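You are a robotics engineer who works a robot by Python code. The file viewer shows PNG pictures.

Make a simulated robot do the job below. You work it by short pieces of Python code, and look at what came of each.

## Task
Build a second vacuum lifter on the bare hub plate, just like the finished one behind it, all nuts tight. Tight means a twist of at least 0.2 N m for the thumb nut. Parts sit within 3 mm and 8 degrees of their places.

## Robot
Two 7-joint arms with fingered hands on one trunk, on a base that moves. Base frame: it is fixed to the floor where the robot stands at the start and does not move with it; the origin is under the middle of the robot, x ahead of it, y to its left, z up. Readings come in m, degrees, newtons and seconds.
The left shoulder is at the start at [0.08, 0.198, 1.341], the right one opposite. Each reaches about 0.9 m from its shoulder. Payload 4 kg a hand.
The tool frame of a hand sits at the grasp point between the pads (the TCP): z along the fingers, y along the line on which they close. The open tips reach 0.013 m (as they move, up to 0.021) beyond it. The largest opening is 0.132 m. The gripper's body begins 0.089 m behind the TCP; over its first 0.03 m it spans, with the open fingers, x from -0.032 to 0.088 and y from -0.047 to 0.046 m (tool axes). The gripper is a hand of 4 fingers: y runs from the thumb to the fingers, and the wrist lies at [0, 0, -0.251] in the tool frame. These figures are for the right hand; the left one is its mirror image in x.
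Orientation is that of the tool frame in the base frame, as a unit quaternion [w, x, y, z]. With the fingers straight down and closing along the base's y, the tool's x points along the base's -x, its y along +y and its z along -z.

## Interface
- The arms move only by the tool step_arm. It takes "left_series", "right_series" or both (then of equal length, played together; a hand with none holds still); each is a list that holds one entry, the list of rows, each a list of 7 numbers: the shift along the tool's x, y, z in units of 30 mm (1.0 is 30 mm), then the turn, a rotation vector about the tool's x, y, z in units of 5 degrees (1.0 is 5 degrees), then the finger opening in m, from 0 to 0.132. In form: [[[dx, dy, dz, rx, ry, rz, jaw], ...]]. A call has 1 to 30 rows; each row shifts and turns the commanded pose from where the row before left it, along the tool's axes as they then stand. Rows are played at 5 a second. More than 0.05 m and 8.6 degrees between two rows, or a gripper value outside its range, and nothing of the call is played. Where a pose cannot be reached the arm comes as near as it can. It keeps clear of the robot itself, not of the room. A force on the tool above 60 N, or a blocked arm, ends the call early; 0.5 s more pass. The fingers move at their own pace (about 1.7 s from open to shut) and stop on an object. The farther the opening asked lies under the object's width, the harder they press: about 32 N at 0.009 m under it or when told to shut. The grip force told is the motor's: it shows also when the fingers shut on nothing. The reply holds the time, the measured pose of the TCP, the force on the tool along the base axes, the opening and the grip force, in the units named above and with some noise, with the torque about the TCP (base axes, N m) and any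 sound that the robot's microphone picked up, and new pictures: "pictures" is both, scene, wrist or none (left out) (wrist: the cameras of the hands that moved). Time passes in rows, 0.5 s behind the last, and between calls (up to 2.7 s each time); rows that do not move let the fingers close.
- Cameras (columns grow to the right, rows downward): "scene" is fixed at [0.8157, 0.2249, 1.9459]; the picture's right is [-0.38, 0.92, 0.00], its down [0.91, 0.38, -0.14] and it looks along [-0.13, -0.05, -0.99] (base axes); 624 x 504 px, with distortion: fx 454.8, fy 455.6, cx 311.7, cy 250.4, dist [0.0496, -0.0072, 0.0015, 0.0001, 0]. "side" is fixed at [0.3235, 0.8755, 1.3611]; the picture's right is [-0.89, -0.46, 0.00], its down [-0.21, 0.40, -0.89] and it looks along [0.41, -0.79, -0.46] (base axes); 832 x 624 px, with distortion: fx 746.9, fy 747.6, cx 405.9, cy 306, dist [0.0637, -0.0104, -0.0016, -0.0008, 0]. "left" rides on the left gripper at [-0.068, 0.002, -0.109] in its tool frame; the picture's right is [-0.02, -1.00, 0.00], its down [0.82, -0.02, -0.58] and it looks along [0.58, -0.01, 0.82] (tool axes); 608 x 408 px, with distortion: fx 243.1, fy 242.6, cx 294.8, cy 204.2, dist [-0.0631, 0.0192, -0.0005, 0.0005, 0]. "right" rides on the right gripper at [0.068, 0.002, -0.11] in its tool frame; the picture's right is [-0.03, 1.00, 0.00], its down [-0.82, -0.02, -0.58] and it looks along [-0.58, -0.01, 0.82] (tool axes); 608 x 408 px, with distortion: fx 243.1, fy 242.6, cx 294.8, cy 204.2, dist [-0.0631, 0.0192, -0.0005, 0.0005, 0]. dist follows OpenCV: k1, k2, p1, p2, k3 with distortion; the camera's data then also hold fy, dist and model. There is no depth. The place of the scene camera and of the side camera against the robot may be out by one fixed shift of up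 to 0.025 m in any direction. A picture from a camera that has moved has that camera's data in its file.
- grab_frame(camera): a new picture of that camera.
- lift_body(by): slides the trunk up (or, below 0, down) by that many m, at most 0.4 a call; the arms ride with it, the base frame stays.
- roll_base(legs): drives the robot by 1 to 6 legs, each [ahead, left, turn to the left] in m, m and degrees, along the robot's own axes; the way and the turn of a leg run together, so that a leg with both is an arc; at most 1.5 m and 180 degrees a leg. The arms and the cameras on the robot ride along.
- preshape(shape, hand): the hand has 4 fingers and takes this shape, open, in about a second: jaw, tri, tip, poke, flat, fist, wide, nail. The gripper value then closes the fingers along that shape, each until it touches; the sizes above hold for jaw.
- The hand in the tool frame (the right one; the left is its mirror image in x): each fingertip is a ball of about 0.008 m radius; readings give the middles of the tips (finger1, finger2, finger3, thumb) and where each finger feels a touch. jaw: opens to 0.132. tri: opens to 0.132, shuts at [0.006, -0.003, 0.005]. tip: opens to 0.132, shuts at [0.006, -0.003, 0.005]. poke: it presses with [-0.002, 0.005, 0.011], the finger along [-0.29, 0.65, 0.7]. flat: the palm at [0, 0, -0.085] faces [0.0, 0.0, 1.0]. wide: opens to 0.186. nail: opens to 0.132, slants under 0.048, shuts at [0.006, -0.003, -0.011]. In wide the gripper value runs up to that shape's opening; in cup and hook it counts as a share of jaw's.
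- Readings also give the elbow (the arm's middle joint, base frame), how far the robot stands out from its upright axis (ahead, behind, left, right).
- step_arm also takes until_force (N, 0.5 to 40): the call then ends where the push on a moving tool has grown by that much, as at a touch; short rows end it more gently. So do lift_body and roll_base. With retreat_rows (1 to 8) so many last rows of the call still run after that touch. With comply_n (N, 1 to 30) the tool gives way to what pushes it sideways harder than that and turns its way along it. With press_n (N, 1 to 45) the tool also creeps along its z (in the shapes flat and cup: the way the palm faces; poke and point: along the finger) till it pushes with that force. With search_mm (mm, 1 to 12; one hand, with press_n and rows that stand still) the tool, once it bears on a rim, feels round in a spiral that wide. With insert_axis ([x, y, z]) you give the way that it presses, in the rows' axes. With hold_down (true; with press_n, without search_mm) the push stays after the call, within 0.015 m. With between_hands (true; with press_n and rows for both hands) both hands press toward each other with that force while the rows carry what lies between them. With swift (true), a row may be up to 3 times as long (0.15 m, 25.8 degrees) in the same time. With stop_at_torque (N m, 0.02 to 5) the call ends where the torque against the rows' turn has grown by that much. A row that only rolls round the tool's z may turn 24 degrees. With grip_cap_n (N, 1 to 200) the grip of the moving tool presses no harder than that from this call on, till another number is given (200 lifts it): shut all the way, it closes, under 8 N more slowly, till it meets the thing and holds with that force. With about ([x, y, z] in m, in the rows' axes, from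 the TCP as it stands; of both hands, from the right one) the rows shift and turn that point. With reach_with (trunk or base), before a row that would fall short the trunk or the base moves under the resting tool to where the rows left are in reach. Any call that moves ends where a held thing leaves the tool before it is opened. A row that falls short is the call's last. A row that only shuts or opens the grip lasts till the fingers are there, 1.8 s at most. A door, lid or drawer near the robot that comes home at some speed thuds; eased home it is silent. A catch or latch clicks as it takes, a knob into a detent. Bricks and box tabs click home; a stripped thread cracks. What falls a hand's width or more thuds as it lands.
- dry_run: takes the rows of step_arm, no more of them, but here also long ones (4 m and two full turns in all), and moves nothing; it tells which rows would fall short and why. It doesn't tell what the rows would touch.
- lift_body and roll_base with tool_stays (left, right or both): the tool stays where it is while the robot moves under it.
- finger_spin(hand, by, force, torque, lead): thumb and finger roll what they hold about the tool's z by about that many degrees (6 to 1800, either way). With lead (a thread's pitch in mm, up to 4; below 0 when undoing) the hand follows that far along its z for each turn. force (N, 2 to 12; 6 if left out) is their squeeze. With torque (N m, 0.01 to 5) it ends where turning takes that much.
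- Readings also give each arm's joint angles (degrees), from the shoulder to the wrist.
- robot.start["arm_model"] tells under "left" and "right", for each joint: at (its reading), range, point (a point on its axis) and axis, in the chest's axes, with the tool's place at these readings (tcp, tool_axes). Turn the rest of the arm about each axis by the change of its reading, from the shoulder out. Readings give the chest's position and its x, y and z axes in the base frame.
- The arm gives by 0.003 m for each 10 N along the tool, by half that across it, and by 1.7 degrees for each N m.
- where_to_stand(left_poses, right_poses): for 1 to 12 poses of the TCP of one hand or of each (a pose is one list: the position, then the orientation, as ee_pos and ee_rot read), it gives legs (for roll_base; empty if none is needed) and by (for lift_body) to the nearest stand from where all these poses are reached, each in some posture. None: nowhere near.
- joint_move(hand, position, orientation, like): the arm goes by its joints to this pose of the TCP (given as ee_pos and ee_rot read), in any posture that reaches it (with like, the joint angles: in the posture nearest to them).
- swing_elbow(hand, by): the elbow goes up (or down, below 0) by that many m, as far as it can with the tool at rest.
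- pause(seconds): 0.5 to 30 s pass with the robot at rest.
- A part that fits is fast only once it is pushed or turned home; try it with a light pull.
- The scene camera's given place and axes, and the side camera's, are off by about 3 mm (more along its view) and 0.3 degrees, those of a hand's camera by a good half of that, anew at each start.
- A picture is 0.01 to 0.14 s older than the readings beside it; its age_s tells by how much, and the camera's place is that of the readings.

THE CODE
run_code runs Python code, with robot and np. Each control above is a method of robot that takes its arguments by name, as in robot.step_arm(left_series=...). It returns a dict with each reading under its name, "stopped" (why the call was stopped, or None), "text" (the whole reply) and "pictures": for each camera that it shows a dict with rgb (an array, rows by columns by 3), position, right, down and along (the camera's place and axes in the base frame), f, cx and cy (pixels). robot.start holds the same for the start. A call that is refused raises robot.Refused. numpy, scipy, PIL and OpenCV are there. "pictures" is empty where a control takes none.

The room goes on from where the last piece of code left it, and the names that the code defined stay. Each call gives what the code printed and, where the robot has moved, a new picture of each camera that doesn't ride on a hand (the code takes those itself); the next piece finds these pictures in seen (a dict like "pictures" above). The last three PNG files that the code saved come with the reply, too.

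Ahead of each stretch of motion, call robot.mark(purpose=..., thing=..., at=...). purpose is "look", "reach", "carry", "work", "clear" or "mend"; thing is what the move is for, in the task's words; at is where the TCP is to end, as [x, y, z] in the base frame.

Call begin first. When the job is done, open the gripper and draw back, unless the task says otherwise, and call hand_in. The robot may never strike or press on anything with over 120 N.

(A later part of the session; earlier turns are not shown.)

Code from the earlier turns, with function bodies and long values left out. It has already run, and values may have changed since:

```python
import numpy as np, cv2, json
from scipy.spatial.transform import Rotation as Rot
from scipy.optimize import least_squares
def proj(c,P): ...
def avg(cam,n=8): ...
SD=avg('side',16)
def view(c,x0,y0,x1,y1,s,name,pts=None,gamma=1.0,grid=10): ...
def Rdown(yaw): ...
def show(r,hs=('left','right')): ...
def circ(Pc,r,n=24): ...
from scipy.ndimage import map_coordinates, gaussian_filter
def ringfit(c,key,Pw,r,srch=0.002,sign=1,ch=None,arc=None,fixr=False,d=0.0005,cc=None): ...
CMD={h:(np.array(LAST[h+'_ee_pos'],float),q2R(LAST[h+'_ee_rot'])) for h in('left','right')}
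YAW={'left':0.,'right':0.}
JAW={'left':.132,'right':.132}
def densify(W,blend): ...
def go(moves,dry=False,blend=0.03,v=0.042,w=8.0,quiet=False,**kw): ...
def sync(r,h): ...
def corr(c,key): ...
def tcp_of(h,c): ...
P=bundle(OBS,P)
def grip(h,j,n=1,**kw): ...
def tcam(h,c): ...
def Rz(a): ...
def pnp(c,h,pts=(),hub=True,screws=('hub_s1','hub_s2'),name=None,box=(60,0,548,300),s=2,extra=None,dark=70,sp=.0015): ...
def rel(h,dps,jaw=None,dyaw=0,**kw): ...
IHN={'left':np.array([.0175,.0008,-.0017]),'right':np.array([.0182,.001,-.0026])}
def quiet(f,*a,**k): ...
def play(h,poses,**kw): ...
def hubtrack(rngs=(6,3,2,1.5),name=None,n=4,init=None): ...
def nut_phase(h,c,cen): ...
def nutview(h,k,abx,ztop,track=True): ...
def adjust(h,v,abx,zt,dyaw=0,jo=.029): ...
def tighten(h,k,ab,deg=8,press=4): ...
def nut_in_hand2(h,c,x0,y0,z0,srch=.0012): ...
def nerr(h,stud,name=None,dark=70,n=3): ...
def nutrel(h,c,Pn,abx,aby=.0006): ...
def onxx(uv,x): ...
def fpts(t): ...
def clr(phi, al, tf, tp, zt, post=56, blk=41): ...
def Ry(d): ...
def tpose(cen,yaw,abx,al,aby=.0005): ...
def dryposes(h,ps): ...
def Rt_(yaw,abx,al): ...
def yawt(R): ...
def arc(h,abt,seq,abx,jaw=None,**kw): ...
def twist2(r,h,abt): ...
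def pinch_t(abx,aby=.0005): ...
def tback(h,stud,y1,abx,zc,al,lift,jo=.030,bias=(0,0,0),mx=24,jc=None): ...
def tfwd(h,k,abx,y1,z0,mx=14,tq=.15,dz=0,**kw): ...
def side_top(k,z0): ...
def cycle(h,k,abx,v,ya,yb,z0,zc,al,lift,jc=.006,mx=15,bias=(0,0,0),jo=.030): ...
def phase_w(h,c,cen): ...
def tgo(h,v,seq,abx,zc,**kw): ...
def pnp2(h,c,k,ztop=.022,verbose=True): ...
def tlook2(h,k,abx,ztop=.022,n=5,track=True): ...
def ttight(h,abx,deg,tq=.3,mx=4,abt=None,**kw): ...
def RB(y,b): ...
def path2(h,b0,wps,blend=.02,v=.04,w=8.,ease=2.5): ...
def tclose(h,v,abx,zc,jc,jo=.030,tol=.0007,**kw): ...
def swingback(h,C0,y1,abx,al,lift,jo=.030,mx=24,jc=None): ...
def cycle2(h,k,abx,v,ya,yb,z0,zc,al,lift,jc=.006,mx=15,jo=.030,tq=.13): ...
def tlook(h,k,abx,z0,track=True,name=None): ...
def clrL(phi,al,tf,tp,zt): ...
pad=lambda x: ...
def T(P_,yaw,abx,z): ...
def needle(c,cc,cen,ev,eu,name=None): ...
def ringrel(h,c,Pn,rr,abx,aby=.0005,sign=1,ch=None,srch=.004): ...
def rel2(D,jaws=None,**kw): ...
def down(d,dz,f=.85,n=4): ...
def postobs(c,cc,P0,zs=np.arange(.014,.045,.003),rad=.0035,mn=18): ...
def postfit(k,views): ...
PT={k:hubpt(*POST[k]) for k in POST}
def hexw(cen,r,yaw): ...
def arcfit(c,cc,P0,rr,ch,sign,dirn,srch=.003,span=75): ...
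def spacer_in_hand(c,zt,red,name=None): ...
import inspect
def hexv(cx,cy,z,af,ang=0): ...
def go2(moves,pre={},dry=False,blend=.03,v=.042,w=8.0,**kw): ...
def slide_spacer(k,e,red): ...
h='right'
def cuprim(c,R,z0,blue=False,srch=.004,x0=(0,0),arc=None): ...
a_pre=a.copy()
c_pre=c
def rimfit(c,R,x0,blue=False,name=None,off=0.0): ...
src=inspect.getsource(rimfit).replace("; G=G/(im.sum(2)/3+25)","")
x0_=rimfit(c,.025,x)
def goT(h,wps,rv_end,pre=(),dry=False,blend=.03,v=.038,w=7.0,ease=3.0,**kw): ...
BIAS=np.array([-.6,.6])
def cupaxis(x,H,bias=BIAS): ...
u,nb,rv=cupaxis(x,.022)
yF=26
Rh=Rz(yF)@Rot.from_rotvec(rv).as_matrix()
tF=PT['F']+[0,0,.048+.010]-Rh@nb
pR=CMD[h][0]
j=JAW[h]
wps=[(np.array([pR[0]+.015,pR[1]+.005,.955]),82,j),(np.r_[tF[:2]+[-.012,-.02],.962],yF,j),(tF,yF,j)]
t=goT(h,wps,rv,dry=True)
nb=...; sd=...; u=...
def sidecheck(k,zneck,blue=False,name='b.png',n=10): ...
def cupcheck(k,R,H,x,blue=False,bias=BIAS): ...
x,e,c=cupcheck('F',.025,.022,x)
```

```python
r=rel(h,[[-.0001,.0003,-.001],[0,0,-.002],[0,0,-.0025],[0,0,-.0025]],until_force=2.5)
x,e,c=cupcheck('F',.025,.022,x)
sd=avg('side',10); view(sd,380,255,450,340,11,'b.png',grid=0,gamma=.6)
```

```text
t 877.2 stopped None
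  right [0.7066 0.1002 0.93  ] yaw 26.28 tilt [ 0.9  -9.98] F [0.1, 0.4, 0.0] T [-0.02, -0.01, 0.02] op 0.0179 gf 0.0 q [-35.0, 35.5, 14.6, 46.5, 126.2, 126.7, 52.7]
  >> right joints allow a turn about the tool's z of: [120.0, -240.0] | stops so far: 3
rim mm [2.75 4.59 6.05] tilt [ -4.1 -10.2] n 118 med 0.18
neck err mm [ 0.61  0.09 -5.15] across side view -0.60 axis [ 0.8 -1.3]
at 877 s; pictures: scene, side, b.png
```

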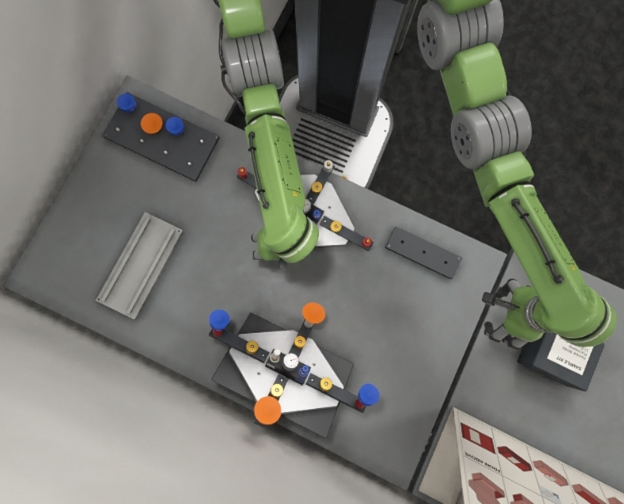

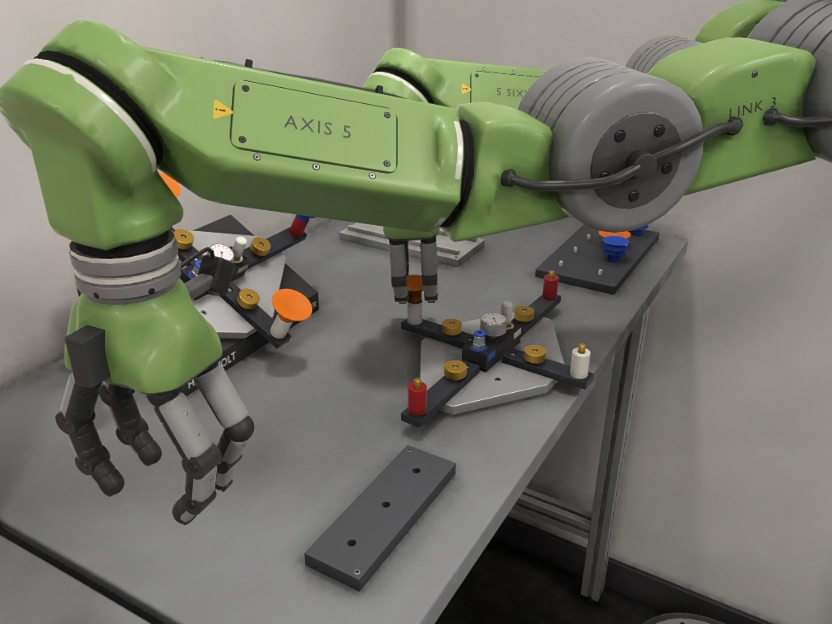

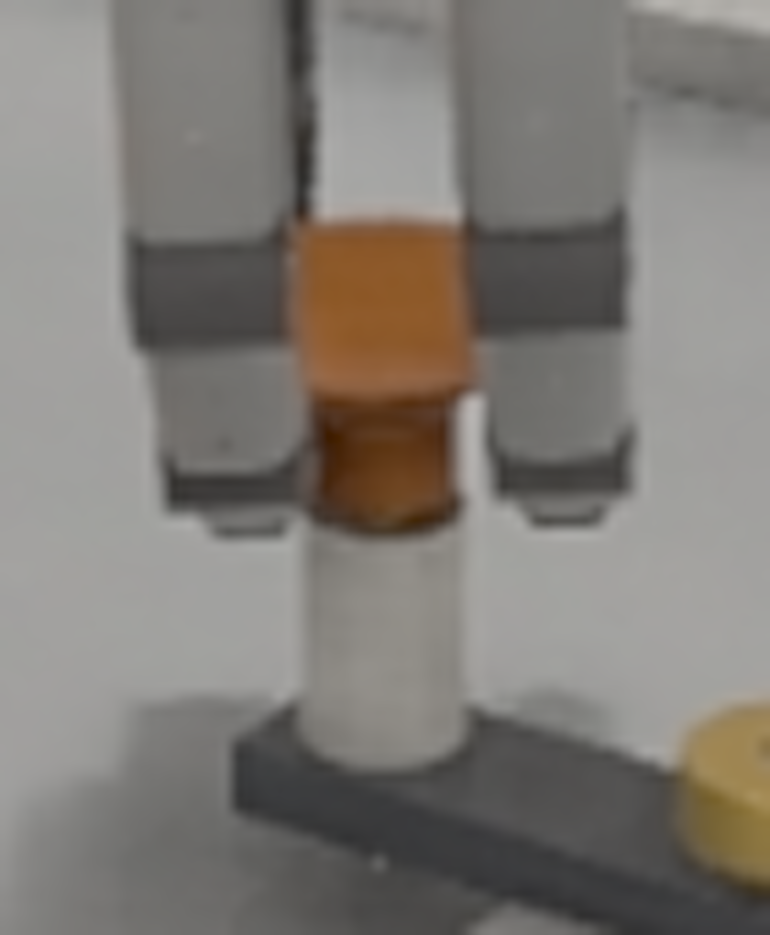

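```python
robot.mark(purpose='clear',thing='first orange cup',at=[0.722,0.112,0.956])
p,Rt=tcp_of(h,c); off=CMD[h][0]-p   # command minus seen
p0,R0=CMD[h]; y=YAW[h]; R1=Rdown(y); sl=lambda s:Rot.from_rotvec(Rot.from_matrix(R1@R0.T).as_rotvec()*s).as_matrix()@R0
cen=np.r_[PT['F'][:2],p[2]-.002]+off; j=JAW[h]; top=PT['F'][2]+.062
over=np.r_[PT['F'][:2],top+.0205]+off+Rz(y)@np.array([.018,0,0])
A=p0+[0,0,-.0025]
poses=[(A,R0,j),(A+(cen-A)*.25,sl(.25),.054),(A+(cen-A)*.7,sl(.65),.054),(cen,sl(1),.054),(cen+[0,0,.006],R1,.054),(np.r_[cen[:2],top+.008+off[2]],R1,.054),(np.r_[cen[:2]*.85+over[:2]*.15,over[2]],R1,.054),(np.r_[cen[:2]*.45+over[:2]*.55,over[2]+.001],R1,.03),(np.r_[cen[:2]*.1+over[:2]*.9,over[2]+.0005],R1,.003),(over,R1,.003)]
print(off,[np.round(q[0],4).tolist() for q in poses])
r=play(h,poses); show(r,[h])
c=avg(h,5); quiet(pnp,c,h); p,Rt=tcp_of(h,c); Pc,r_,q=ringfit(c,h,np.r_[PT['F'][:2],top],.025,.003,sign=-1,ch=(1,0,-1)); print(p,np.round((Pc-PT['F'])*1000,2),r_,q,'pair',np.round((p+Rt@Rdown(0).T@np.array([-.018,0,0])-PT['F'])*1000,1))
view(c,200,40,400,240,4,'a.png',grid=0,gamma=.7)
sd=avg('side',10); view(sd,380,255,450,340,11,'b.png',grid=0,gamma=.6)
```

```text
[ 0.0002  0.0022 -0.0002] [[0.7067, 0.1, 0.9313], [0.7066, 0.1016, 0.9315], [0.7063, 0.1047, 0.9317], [0.7062, 0.1067, 0.9318], [0.7062, 0.1067, 0.9378], [0.7062, 0.1067, 0.944], [0.7086, 0.1079, 0.9565], [0.7151, 0.111, 0.9575], [0.7207, 0.1138, 0.957], [0.7223, 0.1146, 0.9565]]
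t 879.7 stopped None
  right [0.7219 0.1117 0.9561] yaw 26.02 tilt [-0.03  0.11] F [-0.1, 0.9, 0.1] T [0.0, -0.01, 0.02] op 0.0266 gf 0.1 q [-31.3, 35.1, 16.0, 50.3, 135.4, 126.4, 50.6]
  >> right joints allow a turn about the tool's z of: [120.0, -230.0] | stops so far: 3
[0.7216 0.1123 0.9564] [-0.21  0.82 62.  ] 0.024990583109765353 3.9456961154937744 pair [-0.6 -0.  82.1]
at 880 s; pictures: scene, side, a.png, b.png
```

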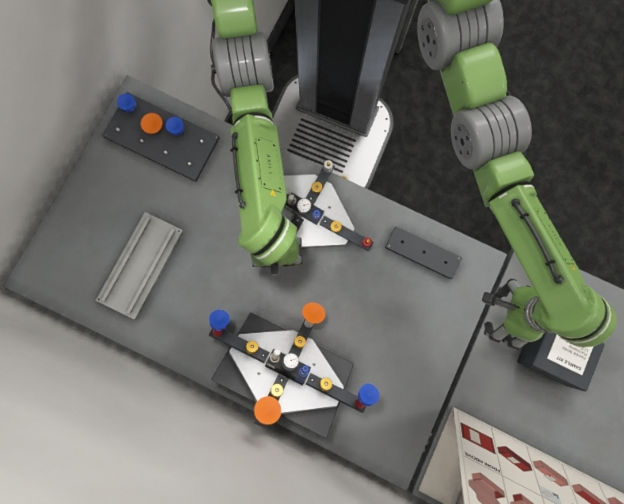

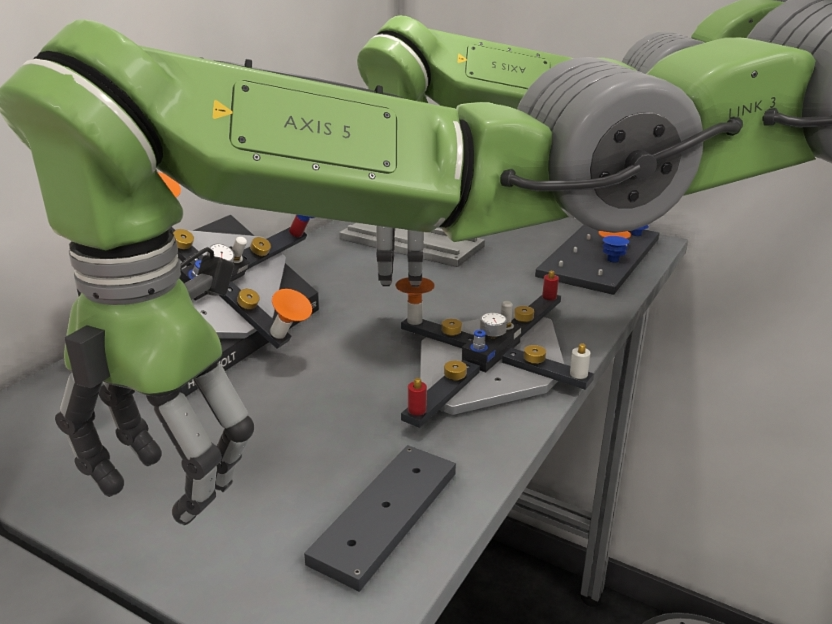

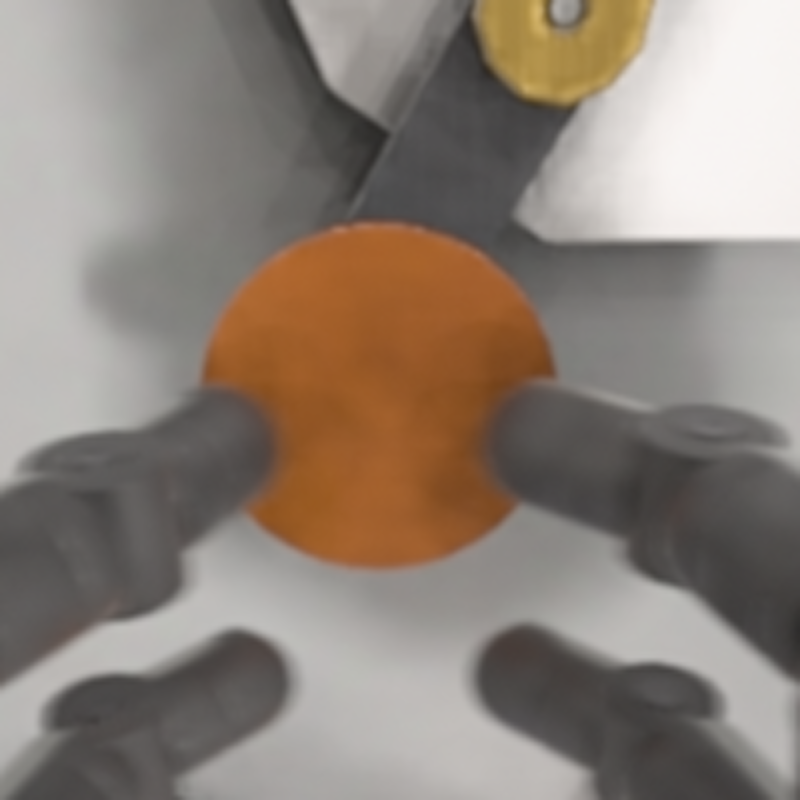

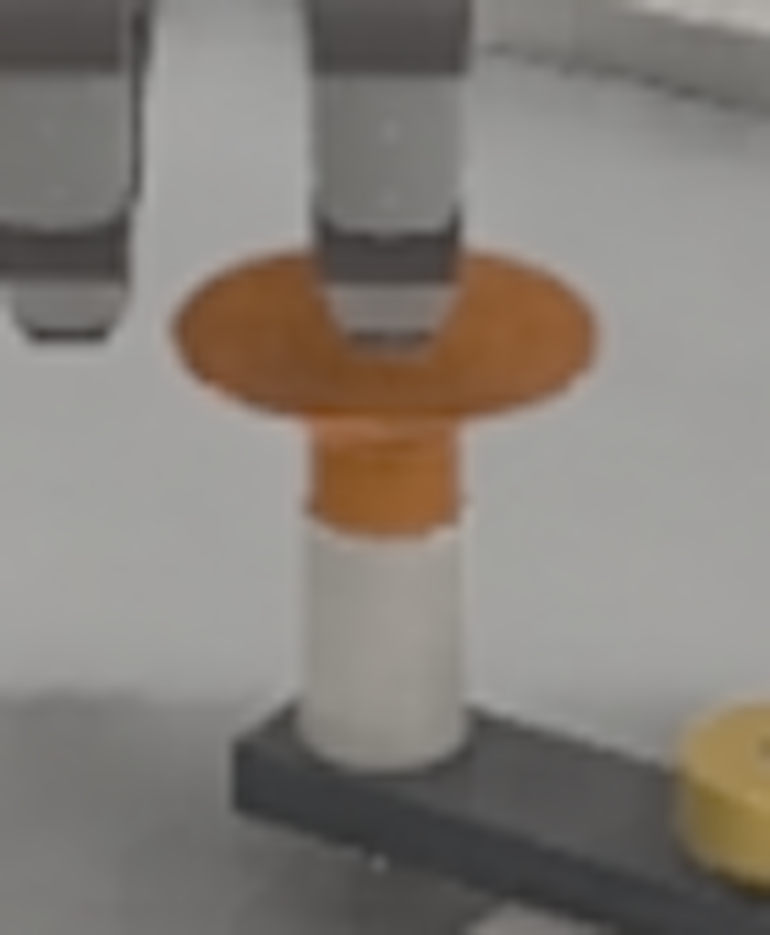

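```python
robot.mark(purpose='work',thing='first orange cup, pressed home',at=[0.722,0.112,0.948])
r=rel(h,[[0,0,-.0008],[0,0,-.001],[0,0,-.0015],[0,0,-.002],[0,0,-.002],[0,0,-.002],[0,0,-.002],[0,0,-.002],[0,0,-.002]],until_force=6)
print(r['right_fingertips'])
c=avg(h,4); quiet(pnp,c,h); p,Rt=tcp_of(h,c); print(p)
sd=avg('side',10); view(sd,380,255,450,340,11,'b.png',grid=0,gamma=.6)
```

```text
t 882.1 stopped stopped in row 7 (right hand): the force on the tool changed by as much as was asked; the commanded pose now lies on the row's line, as far along as the tool got
  right [0.7229 0.1148 0.9513] yaw 26.02 tilt [-0.03  0.11] F [-0.3, 0.4, 1.9] T [-0.01, 0.01, -0.02] op 0.0026 gf 0.0 q [-31.3, 35.6, 15.3, 49.9, 136.1, 125.3, 51.3]
  >> right_touch: [[0.0179, 0.0081, 0.0148], -, -, [0.016, -0.011, 0.0147]] | right joints allow a turn about the tool's z of: [120.0, -230.0] | heard: snap | stops so far: 3 | stopped in row 7 (right hand): the force on the tool changed by as much as was asked; the commanded pose now lies on the row's line, as far along as the tool got
[[0.0183, 0.0096, 0.005], [-0.0185, 0.0102, 0.0046], [-0.0184, -0.0099, 0.0045], [0.0188, -0.0086, 0.005]]
[0.7227 0.1134 0.9524]
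at 882 s; pictures: scene, side, b.png
```

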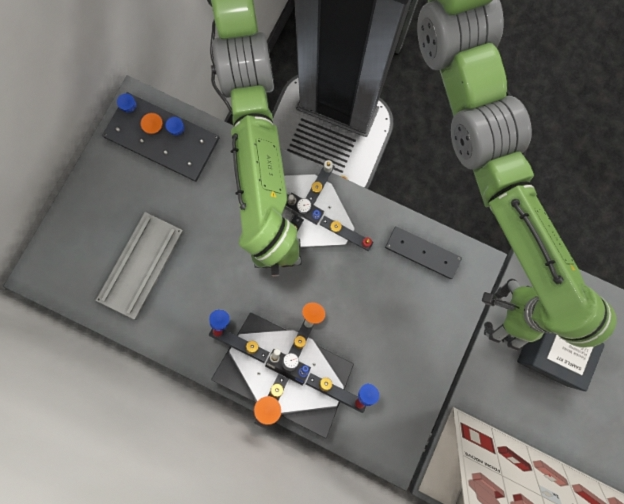

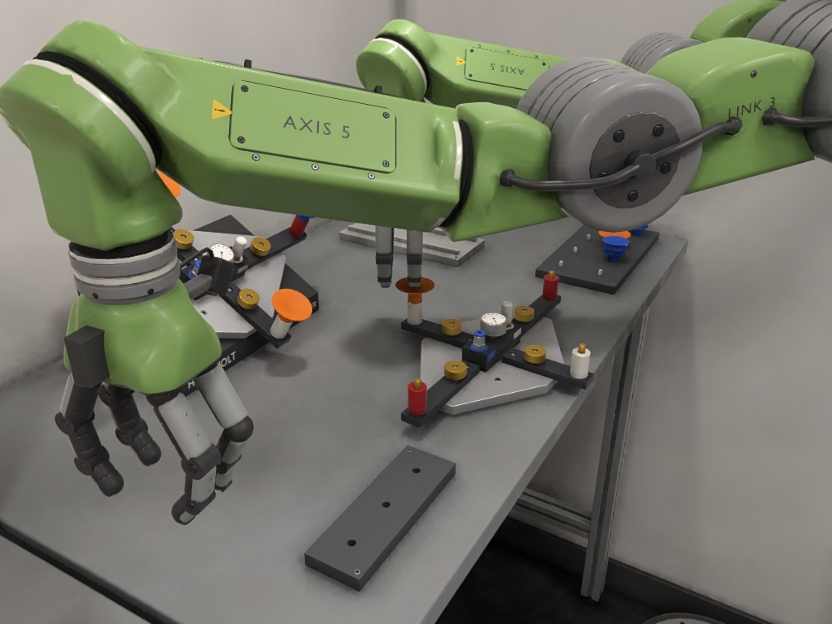

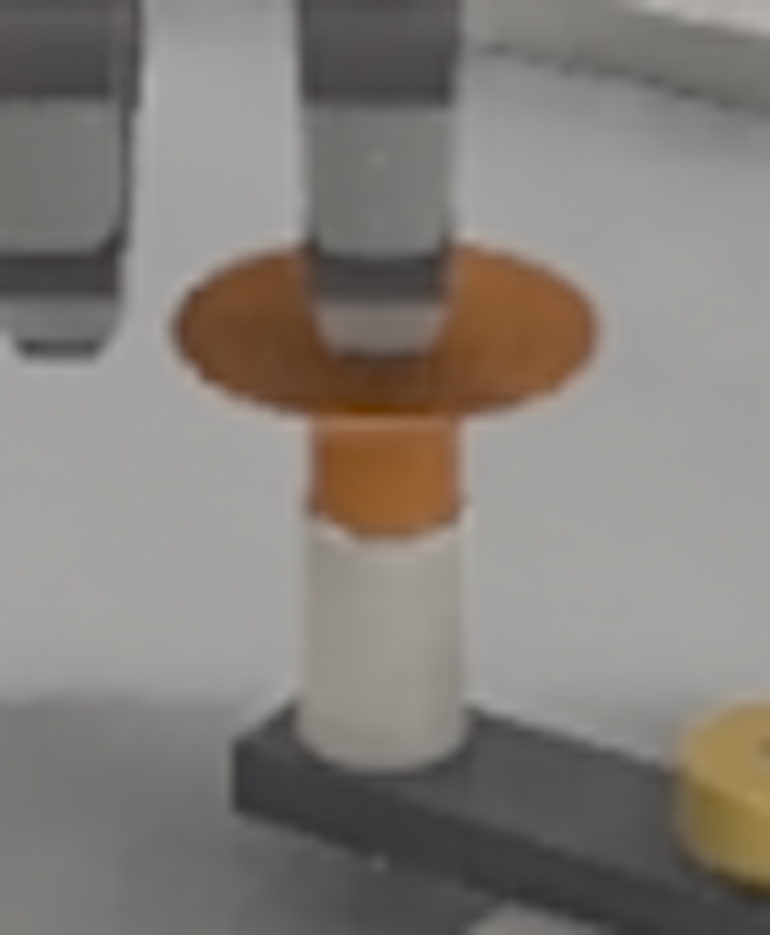

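```python
robot.mark(purpose='clear',thing='first orange cup',at=[0.722,0.114,0.966])
r=rel(h,[[0,0,.005],[0,0,.010]])
robot.mark(purpose='reach',thing='first blue cup (base set back for the reach)',at=[0.531,-0.220,0.902])
r=robot.roll_base(legs=[[-.07,.07,0]],tool_stays='both'); show(r); print(r['chest position'],r['chest axes'])
for h_ in ('left','right'): sync(r,h_)
hubtrack((2,1.5))
c=avg(h,4); pnp(c,h); print(tcp_of(h,c)[0])
```

```text
t 883.1 stopped None
  right [0.7211 0.1148 0.9645] yaw 26.02 tilt [-0.03  0.11] F [0.3, -0.4, 0.1] T [0.01, -0.04, -0.02] op 0.0025 gf 0.0 q [-31.4, 34.8, 17.4, 50.6, 134.0, 128.6, 49.3]
  >> right joints allow a turn about the tool's z of: [120.0, -230.0] | stops so far: 3
t 885.9 stopped None
  left [0.661  0.5808 0.9989] yaw -87.89 tilt [0. 0.] F [0.4, -0.7, 1.2] T [0.03, -0.02, -0.04] op 0.0477 gf 0.2 q [31.2, 31.8, 38.1, 30.7, 44.0, -125.1, 14.7]
  right [0.7244 0.1139 0.9645] yaw 26.13 tilt [-0.14  0.09] F [0.1, 0.1, 0.5] T [-0.03, 0.03, -0.04] op 0.0025 gf 0.0 q [-21.9, 46.0, 10.2, 40.8, 139.6, 119.3, 45.4]
  >> stops so far: 3
[0.1001, 0.0909, 1.3991] [[1.0, 0.0013, -0.0041], [-0.0013, 1.0, -0.0012], [0.0041, 0.0012, 1.0]]
hub [ 0.5932  0.1178 -7.8228] moved [-0.21  0.25 -0.07] edges [101, 87] med 0.11
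pnp d [-0.29 -0.25  0.03] [-0.01  0.01 -0.01] infl -0.02 edges 40 med 0.04 pts []
[0.7238 0.1129 0.9658]
at 886 s; pictures: scene, side
```

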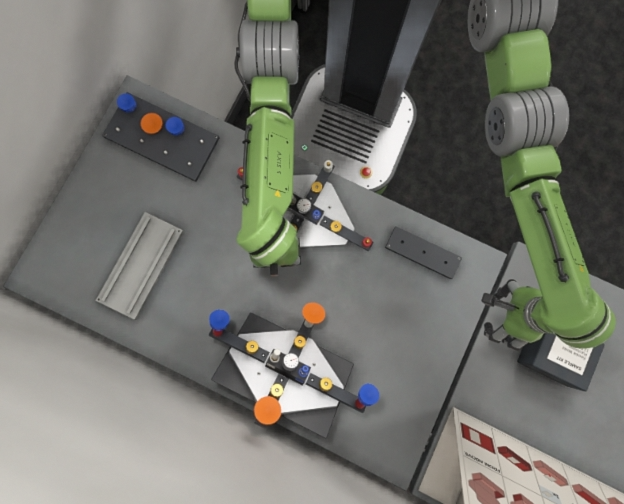

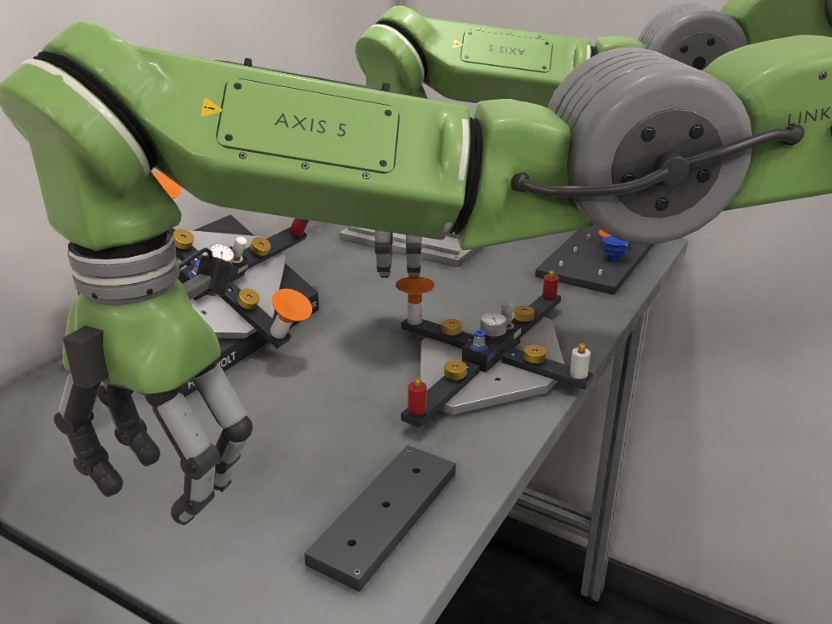

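```python
yb=75
pR=CMD[h][0]; t2=T(P['b1'],yb,-.0183,.929)[0]
mv={h:[(np.r_[t2[:2]+[.012,.025],.952],yb,.050),(t2,yb,.050)]}
rd=go(mv,dry=True,blend=.025)
if 'every row is in reach' in rd['text']:
    r=go(mv,blend=.025)
    c=avg('right',5); d=ringrel('right',c,P['b1']*[1,1,0]+[0,0,.906],.0195,-.0183,aby=.0008,sign=-1,ch=(-1,0,1))
    view(c,200,30,400,230,5,'c.png',grid=0,gamma=.7); print(r['right_fingertips'])
    sd=avg('side',12); view(sd,590,222,645,275,14,'b.png',grid=0,gamma=.6)
```

```text
12 rows: every row is in reach
right fingertips at the last pose, as now bent (base frame): [[0.519, -0.235, 0.923], [0.528, -0.2, 0.924], [0.547, -0.206, 0.924], [0.538, -0.241, 0.923]]
t 888.8 stopped None
  right [ 0.533  -0.2208  0.9317] yaw 74.89 tilt [0.04 0.32] F [-0.1, 0.4, -0.1] T [0.02, -0.03, 0.01] op 0.0494 gf 0.1 q [18.0, -18.8, 53.5, 73.4, 127.9, 138.0, -55.1]
  >> right joints allow a turn about the tool's z of: [240.0, -130.0] | stops so far: 3
  err mm [-1.8 -0.4  2.7] rows 12
right at [ 0.5306 -0.2363  0.906 ] from pinch mm [  3.04   2.38 -23.62] hand [ 3.1 -2.3] r 20.01 q 4.5
[[0.0182, 0.0324, 0.0046], [-0.0179, 0.0329, 0.0048], [-0.0182, -0.0335, 0.0054], [0.0188, -0.0334, 0.0058]]
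at 889 s; pictures: scene, side, c.png, b.png
```

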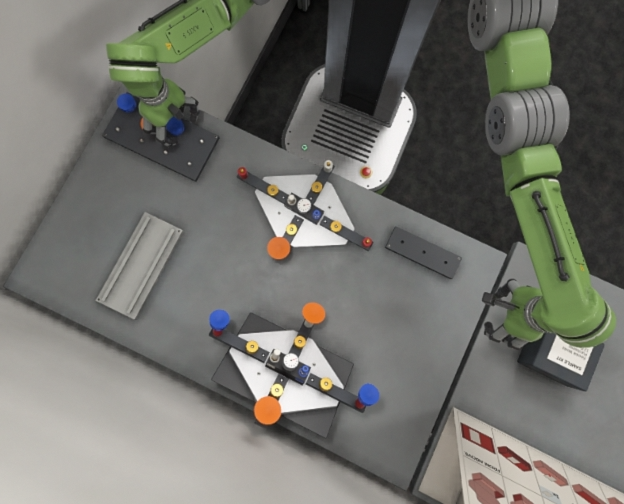

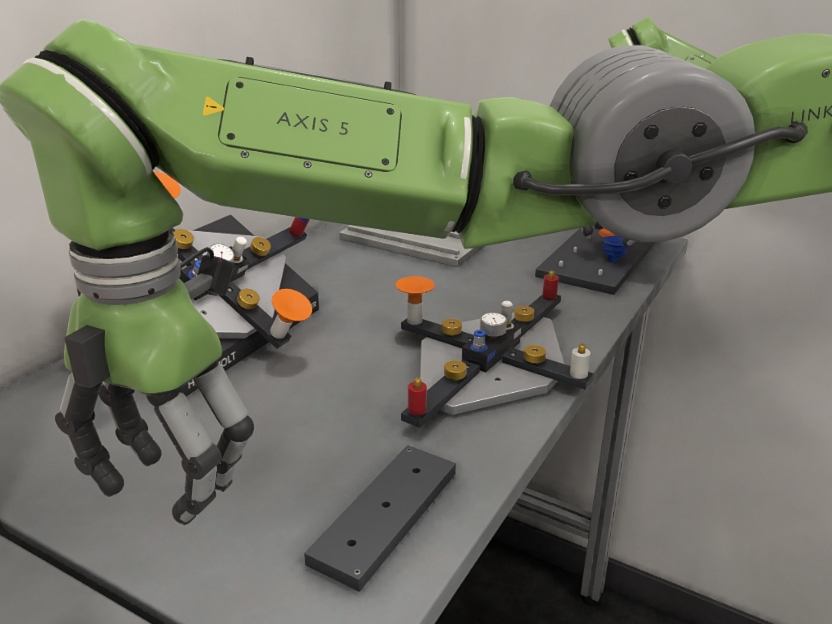

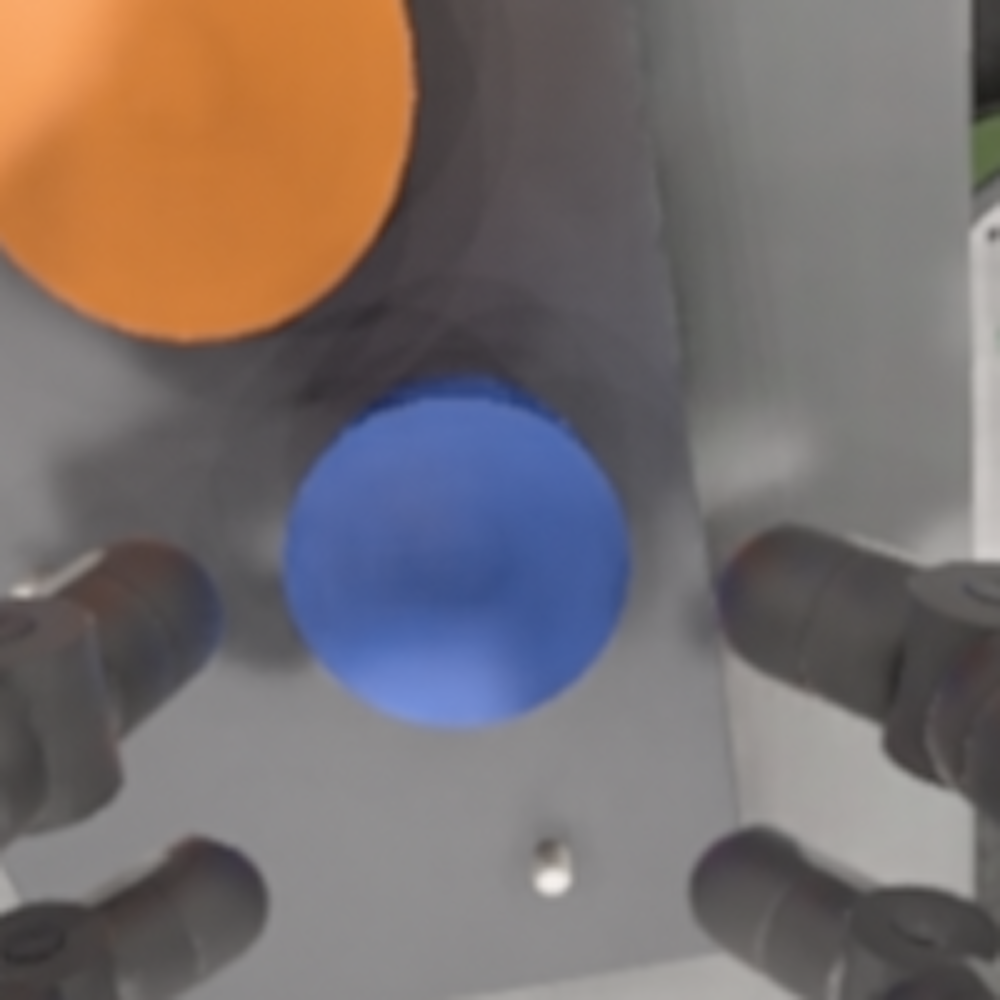

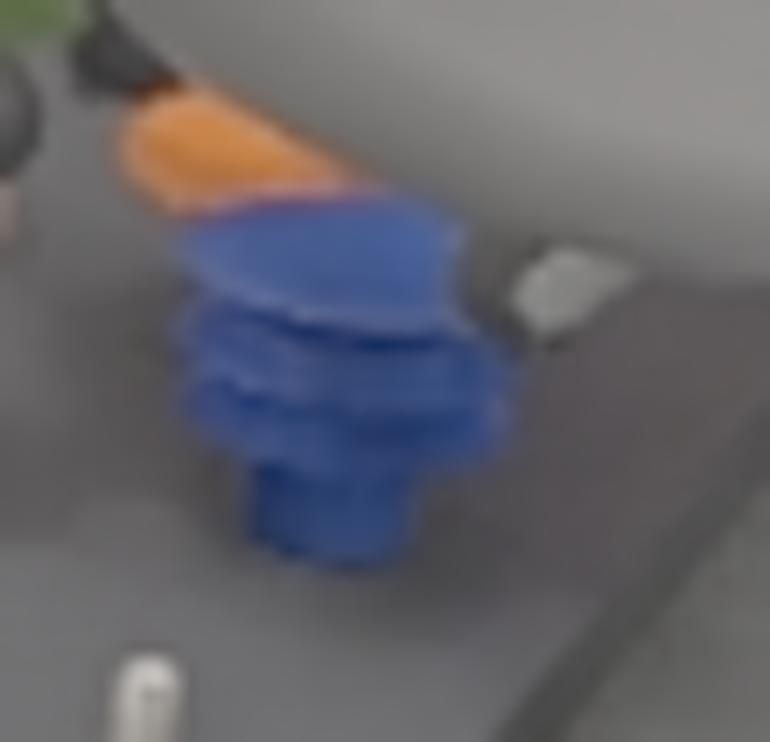

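```python
def rimfit(c,R,x0,blue=False,name=None,show_=True):
    """5-dof rim fit in the hand frame: centre, tilt (deg) of the axis toward +x,+y"""
    tc=tcam('right',c); im=c['rgbf']; G=gaussian_filter(im@np.array((-1,0,1) if blue else (1,0,-1),np.float32),.5); G2=gaussian_filter(im[...,2],.5)
    x=np.array(list(x0)+[0,0][:5-len(x0)],float); an=np.radians(np.arange(0,360,3.)); da=np.abs(np.degrees(an)-180)
    def ring(x,rr=R):
        Rr=Rot.from_rotvec(np.radians([-x[4],x[3],0])).as_matrix(); return x[:3]+(np.c_[np.cos(an),np.sin(an),0*an]*rr)@Rr.T
    for rng in (9,4,2,1.5):
        uv=proj(tc,ring(x)); n=proj(tc,ring(x,R*1.02))-uv; t=np.roll(uv,-1,0)-np.roll(uv,1,0); nn=np.c_[t[:,1],-t[:,0]]; nn/=np.linalg.norm(nn,axis=1)[:,None]; nn*=np.sign((nn*n).sum(1))[:,None]
        s=np.arange(-rng-1,rng+1.01,.1); Q=uv[:,None]+nn[:,None]*s[None,:,None]; sm=lambda G:map_coordinates(G,[Q[...,1],Q[...,0]],order=3,mode='nearest'); V=sm(G)
        if blue: V[da<25]=sm(G2)[da<25]
        D=V[:,:-20]-V[:,20:]; j=D.argmax(1); st=D.max(1); pt=uv+nn*s[10:-10][j][:,None]; ok=(st>.3*np.percentile(st,70))&(j>0)&(j<D.shape[1]-1)
        if blue: ok&=(da>55)|((da<25)&(rng<3))
        f=lambda x:np.r_[((proj(tc,ring(x))-pt)*nn).sum(1)[ok],(x[3:]-x0_t)*(.3 if rng>3 and blue else 0)]; x0_t=x[3:].copy()
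        so=least_squares(f,x,x_scale=[1e-3]*3+[1,1],loss='cauchy',f_scale=max(.15,rng/8)); x=so.x
    if show_: print('rim mm',np.round(x[:3]*1000,2),'tilt',np.round(x[3:],1),'n',ok.sum(),'med %.2f'%np.median(np.abs(so.fun)))
    if name:
        u0=proj(tc,x[:3])[0]; view(c,u0[0]-80,u0[1]-80,u0[0]+80,u0[1]+80,6,name,pts=proj(tc,ring(x)[::2]),grid=0,gamma=.7)
    return x
xb=rimfit(c,.020,[-.0152,-.0015,-.0236],blue=True)
dd=Rz(YAW[h])@(xb[:3]-[-.0183,.0006,0]); print(dd)
r=rel(h,down(dd,xb[2]-.0058,f=.9,n=5),until_force=3)
c=avg('right',6); xb=rimfit(c,.020,[-.018,.0006,.006],blue=True,name='c.png')
sd=avg('side',12); view(sd,580,222,655,280,12,'b.png',grid=0,gamma=.6)
```

```text
rim mm [-14.92  -1.57 -24.13] tilt [0.2 0.7] n 100 med 0.08
[ 0.003   0.0027 -0.0241]
t 890.5 stopped None
  right [ 0.5359 -0.2188  0.9003] yaw 74.89 tilt [0.02 0.16] F [-0.4, 0.2, 0.4] T [0.01, 0.03, -0.04] op 0.0493 gf 0.1 q [17.4, -16.3, 47.2, 73.3, 132.7, 131.0, -49.7]
  >> right joints allow a turn about the tool's z of: [230.0, -130.0] | stops so far: 3
rim mm [-18.51   0.96   7.03] tilt [0.9 0.1] n 100 med 0.09
at 891 s; pictures: scene, side, c.png, b.png
```

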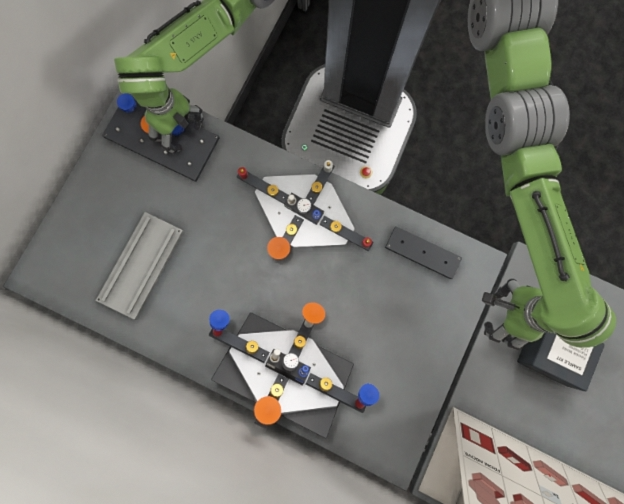

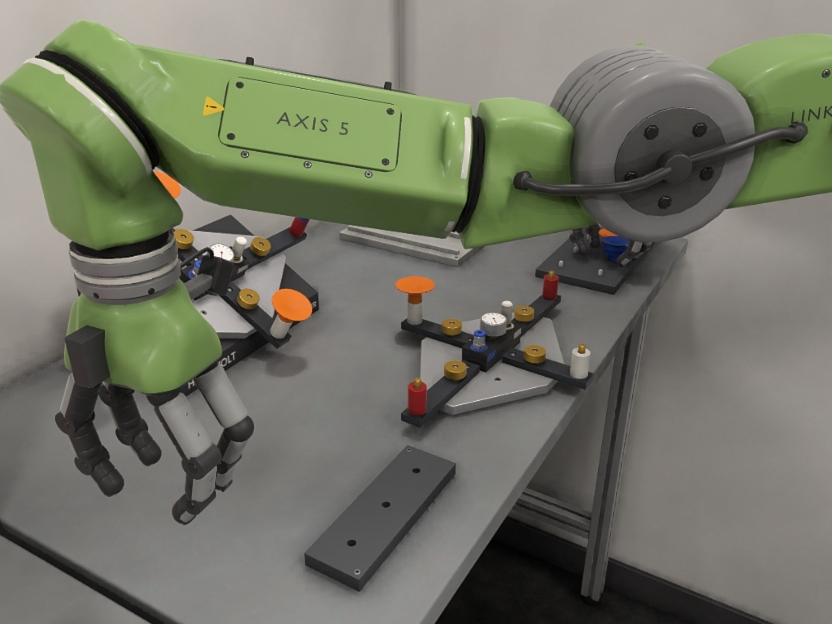

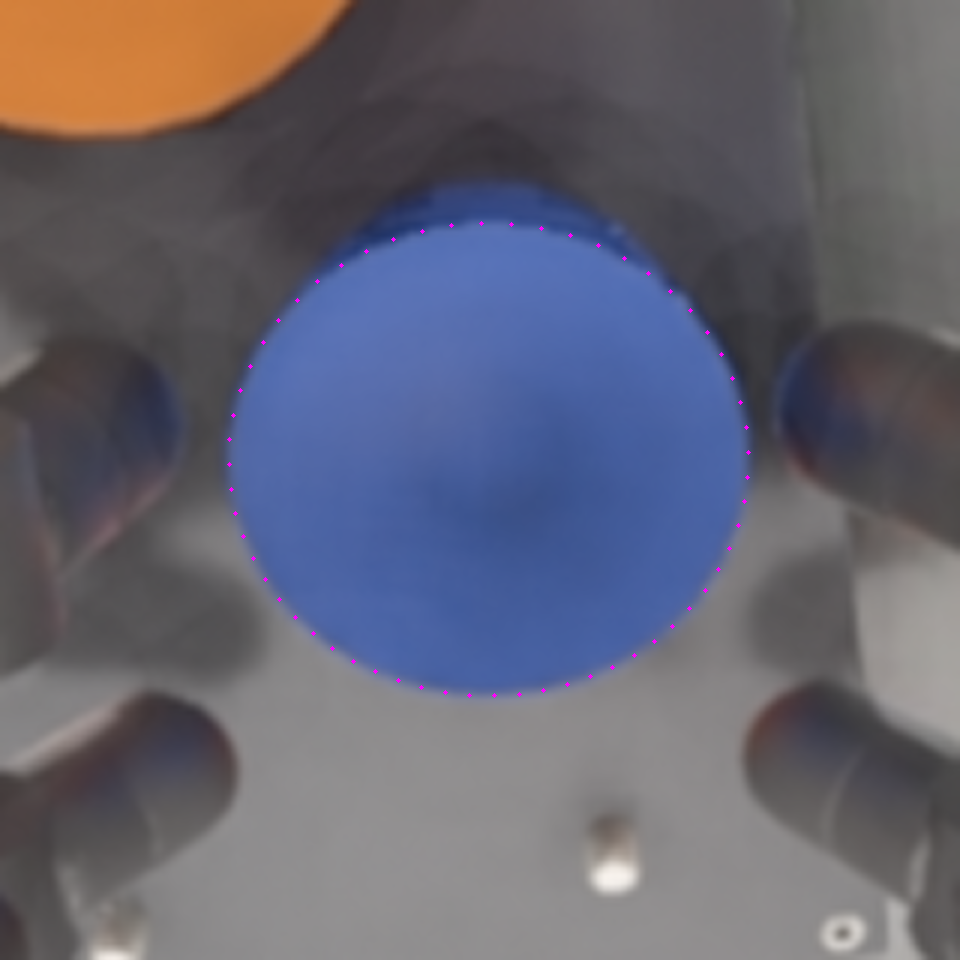

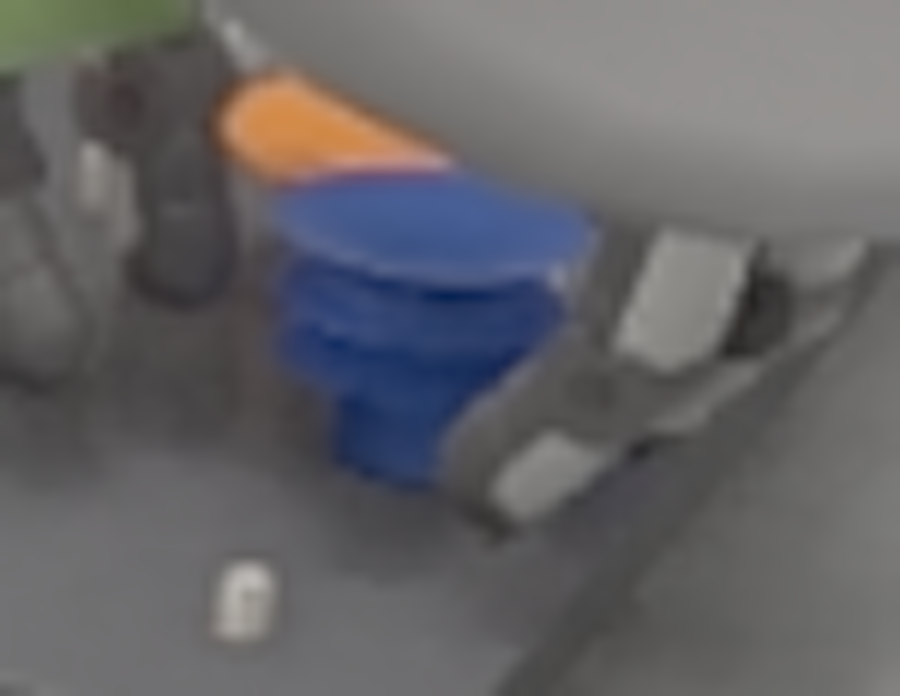

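```python
xb_up=xb.copy(); BB=xb[3:].copy()*.5+np.array([.1,.35])
r=rel(h,[[0,0,.0008],[0,0,0],[0,0,0],[0,0,0]],jaw=[.044,.032,.032,.032])
print(r['right_fingertips'])
c=avg('right',6); xb=rimfit(c,.020,xb,blue=True,name='c.png')
```

```text
t 892.7 stopped None
  right [ 0.5361 -0.2184  0.9004] yaw 74.89 tilt [0.02 0.16] F [0.0, 0.7, 0.0] T [-0.03, -0.01, -0.01] op 0.0303 gf 0.0 q [17.3, -16.3, 47.2, 73.3, 132.6, 131.0, -49.6]
  >> left_mean force: [-0.18, 0.03, -0.01] | right_mean force: [-0.06, -0.07, 0.05] | right joints allow a turn about the tool's z of: [230.0, -130.0] | stops so far: 3
[[0.0188, 0.0237, 0.0052], [-0.0182, 0.024, 0.0043], [-0.0183, -0.024, 0.0046], [0.0188, -0.0235, 0.0061]]
rim mm [-18.51   0.77   7.4 ] tilt [ 1.3 -0.6] n 100 med 0.09
at 893 s; pictures: scene, side, c.png
```

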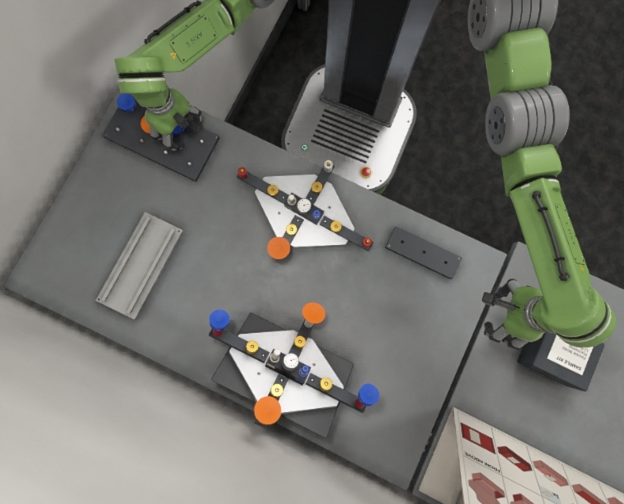

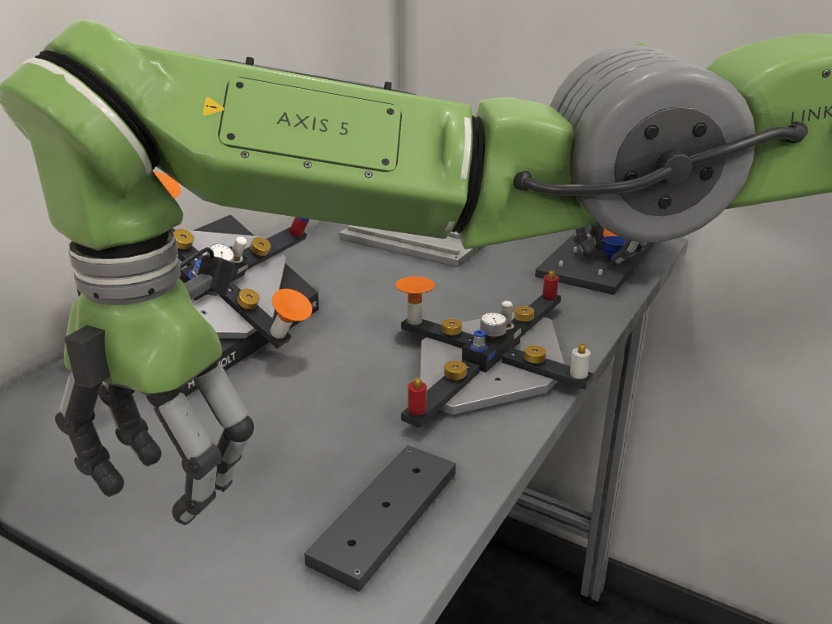

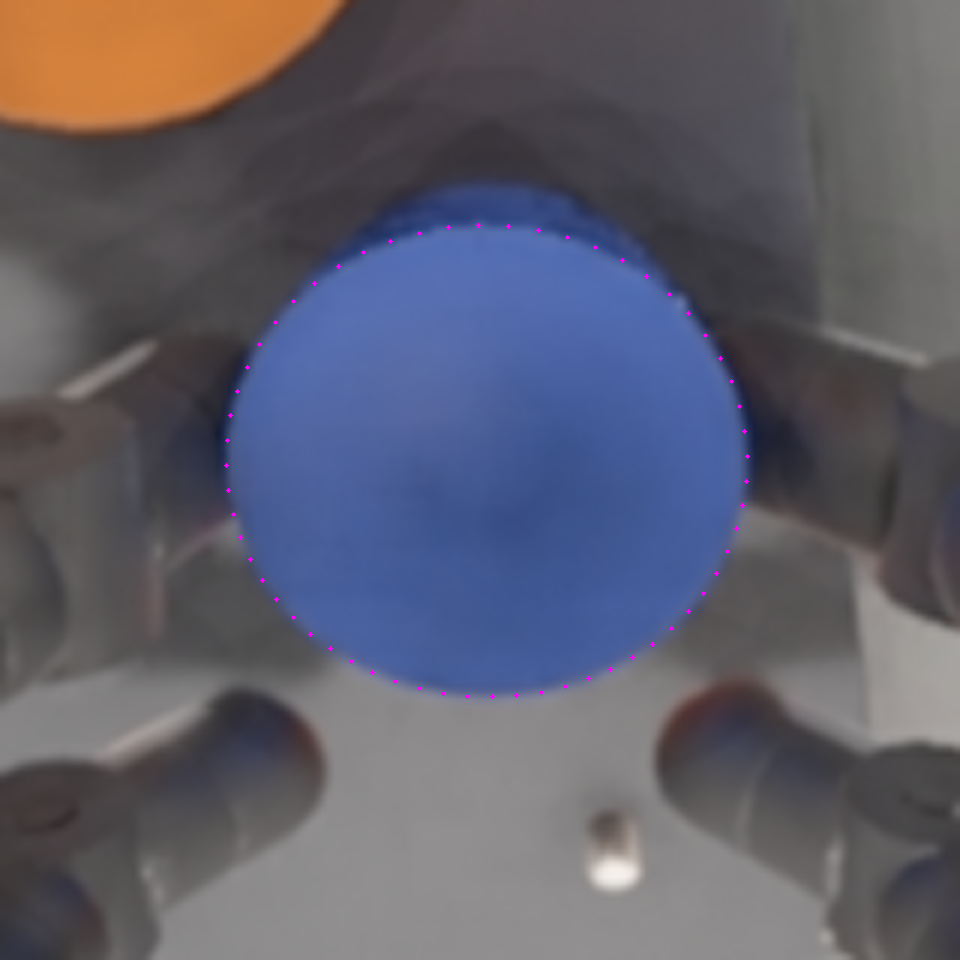

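```python
r=grip(h,.027,n=3)
c=avg('right',6); xb=rimfit(c,.020,xb,blue=True,name='c.png')
sd=avg('side',12); view(sd,580,222,655,280,12,'b.png',grid=0,gamma=.6)
```

```text
t 893.8 stopped None
  right [ 0.5362 -0.2184  0.9003] yaw 74.89 tilt [0.02 0.16] F [-0.5, 0.2, 0.1] T [0.03, -0.02, 0.01] op 0.0197 gf 2.4 q [17.3, -16.3, 47.2, 73.3, 132.7, 131.0, -49.6]
  >> left_mean force: [-0.12, -0.03, 0.02] | right_mean force: [0.18, 0.15, -0.09] | right_touch: [[0.0187, 0.0089, 0.0009], -, -, [0.0185, -0.0122, -0.0009]] | right joints allow a turn about the tool's z of: [230.0, -130.0] | stops so far: 3
  tips [[0.0184, 0.0145, 0.0043], [-0.0184, 0.0103, 0.0019], [-0.0187, -0.0101, 0.0017], [0.0194, -0.015, 0.0037]]
rim mm [-17.68   0.6   20.2 ] tilt [0.7 2.9] n 100 med 0.17
at 894 s; pictures: scene, side, c.png, b.png
```

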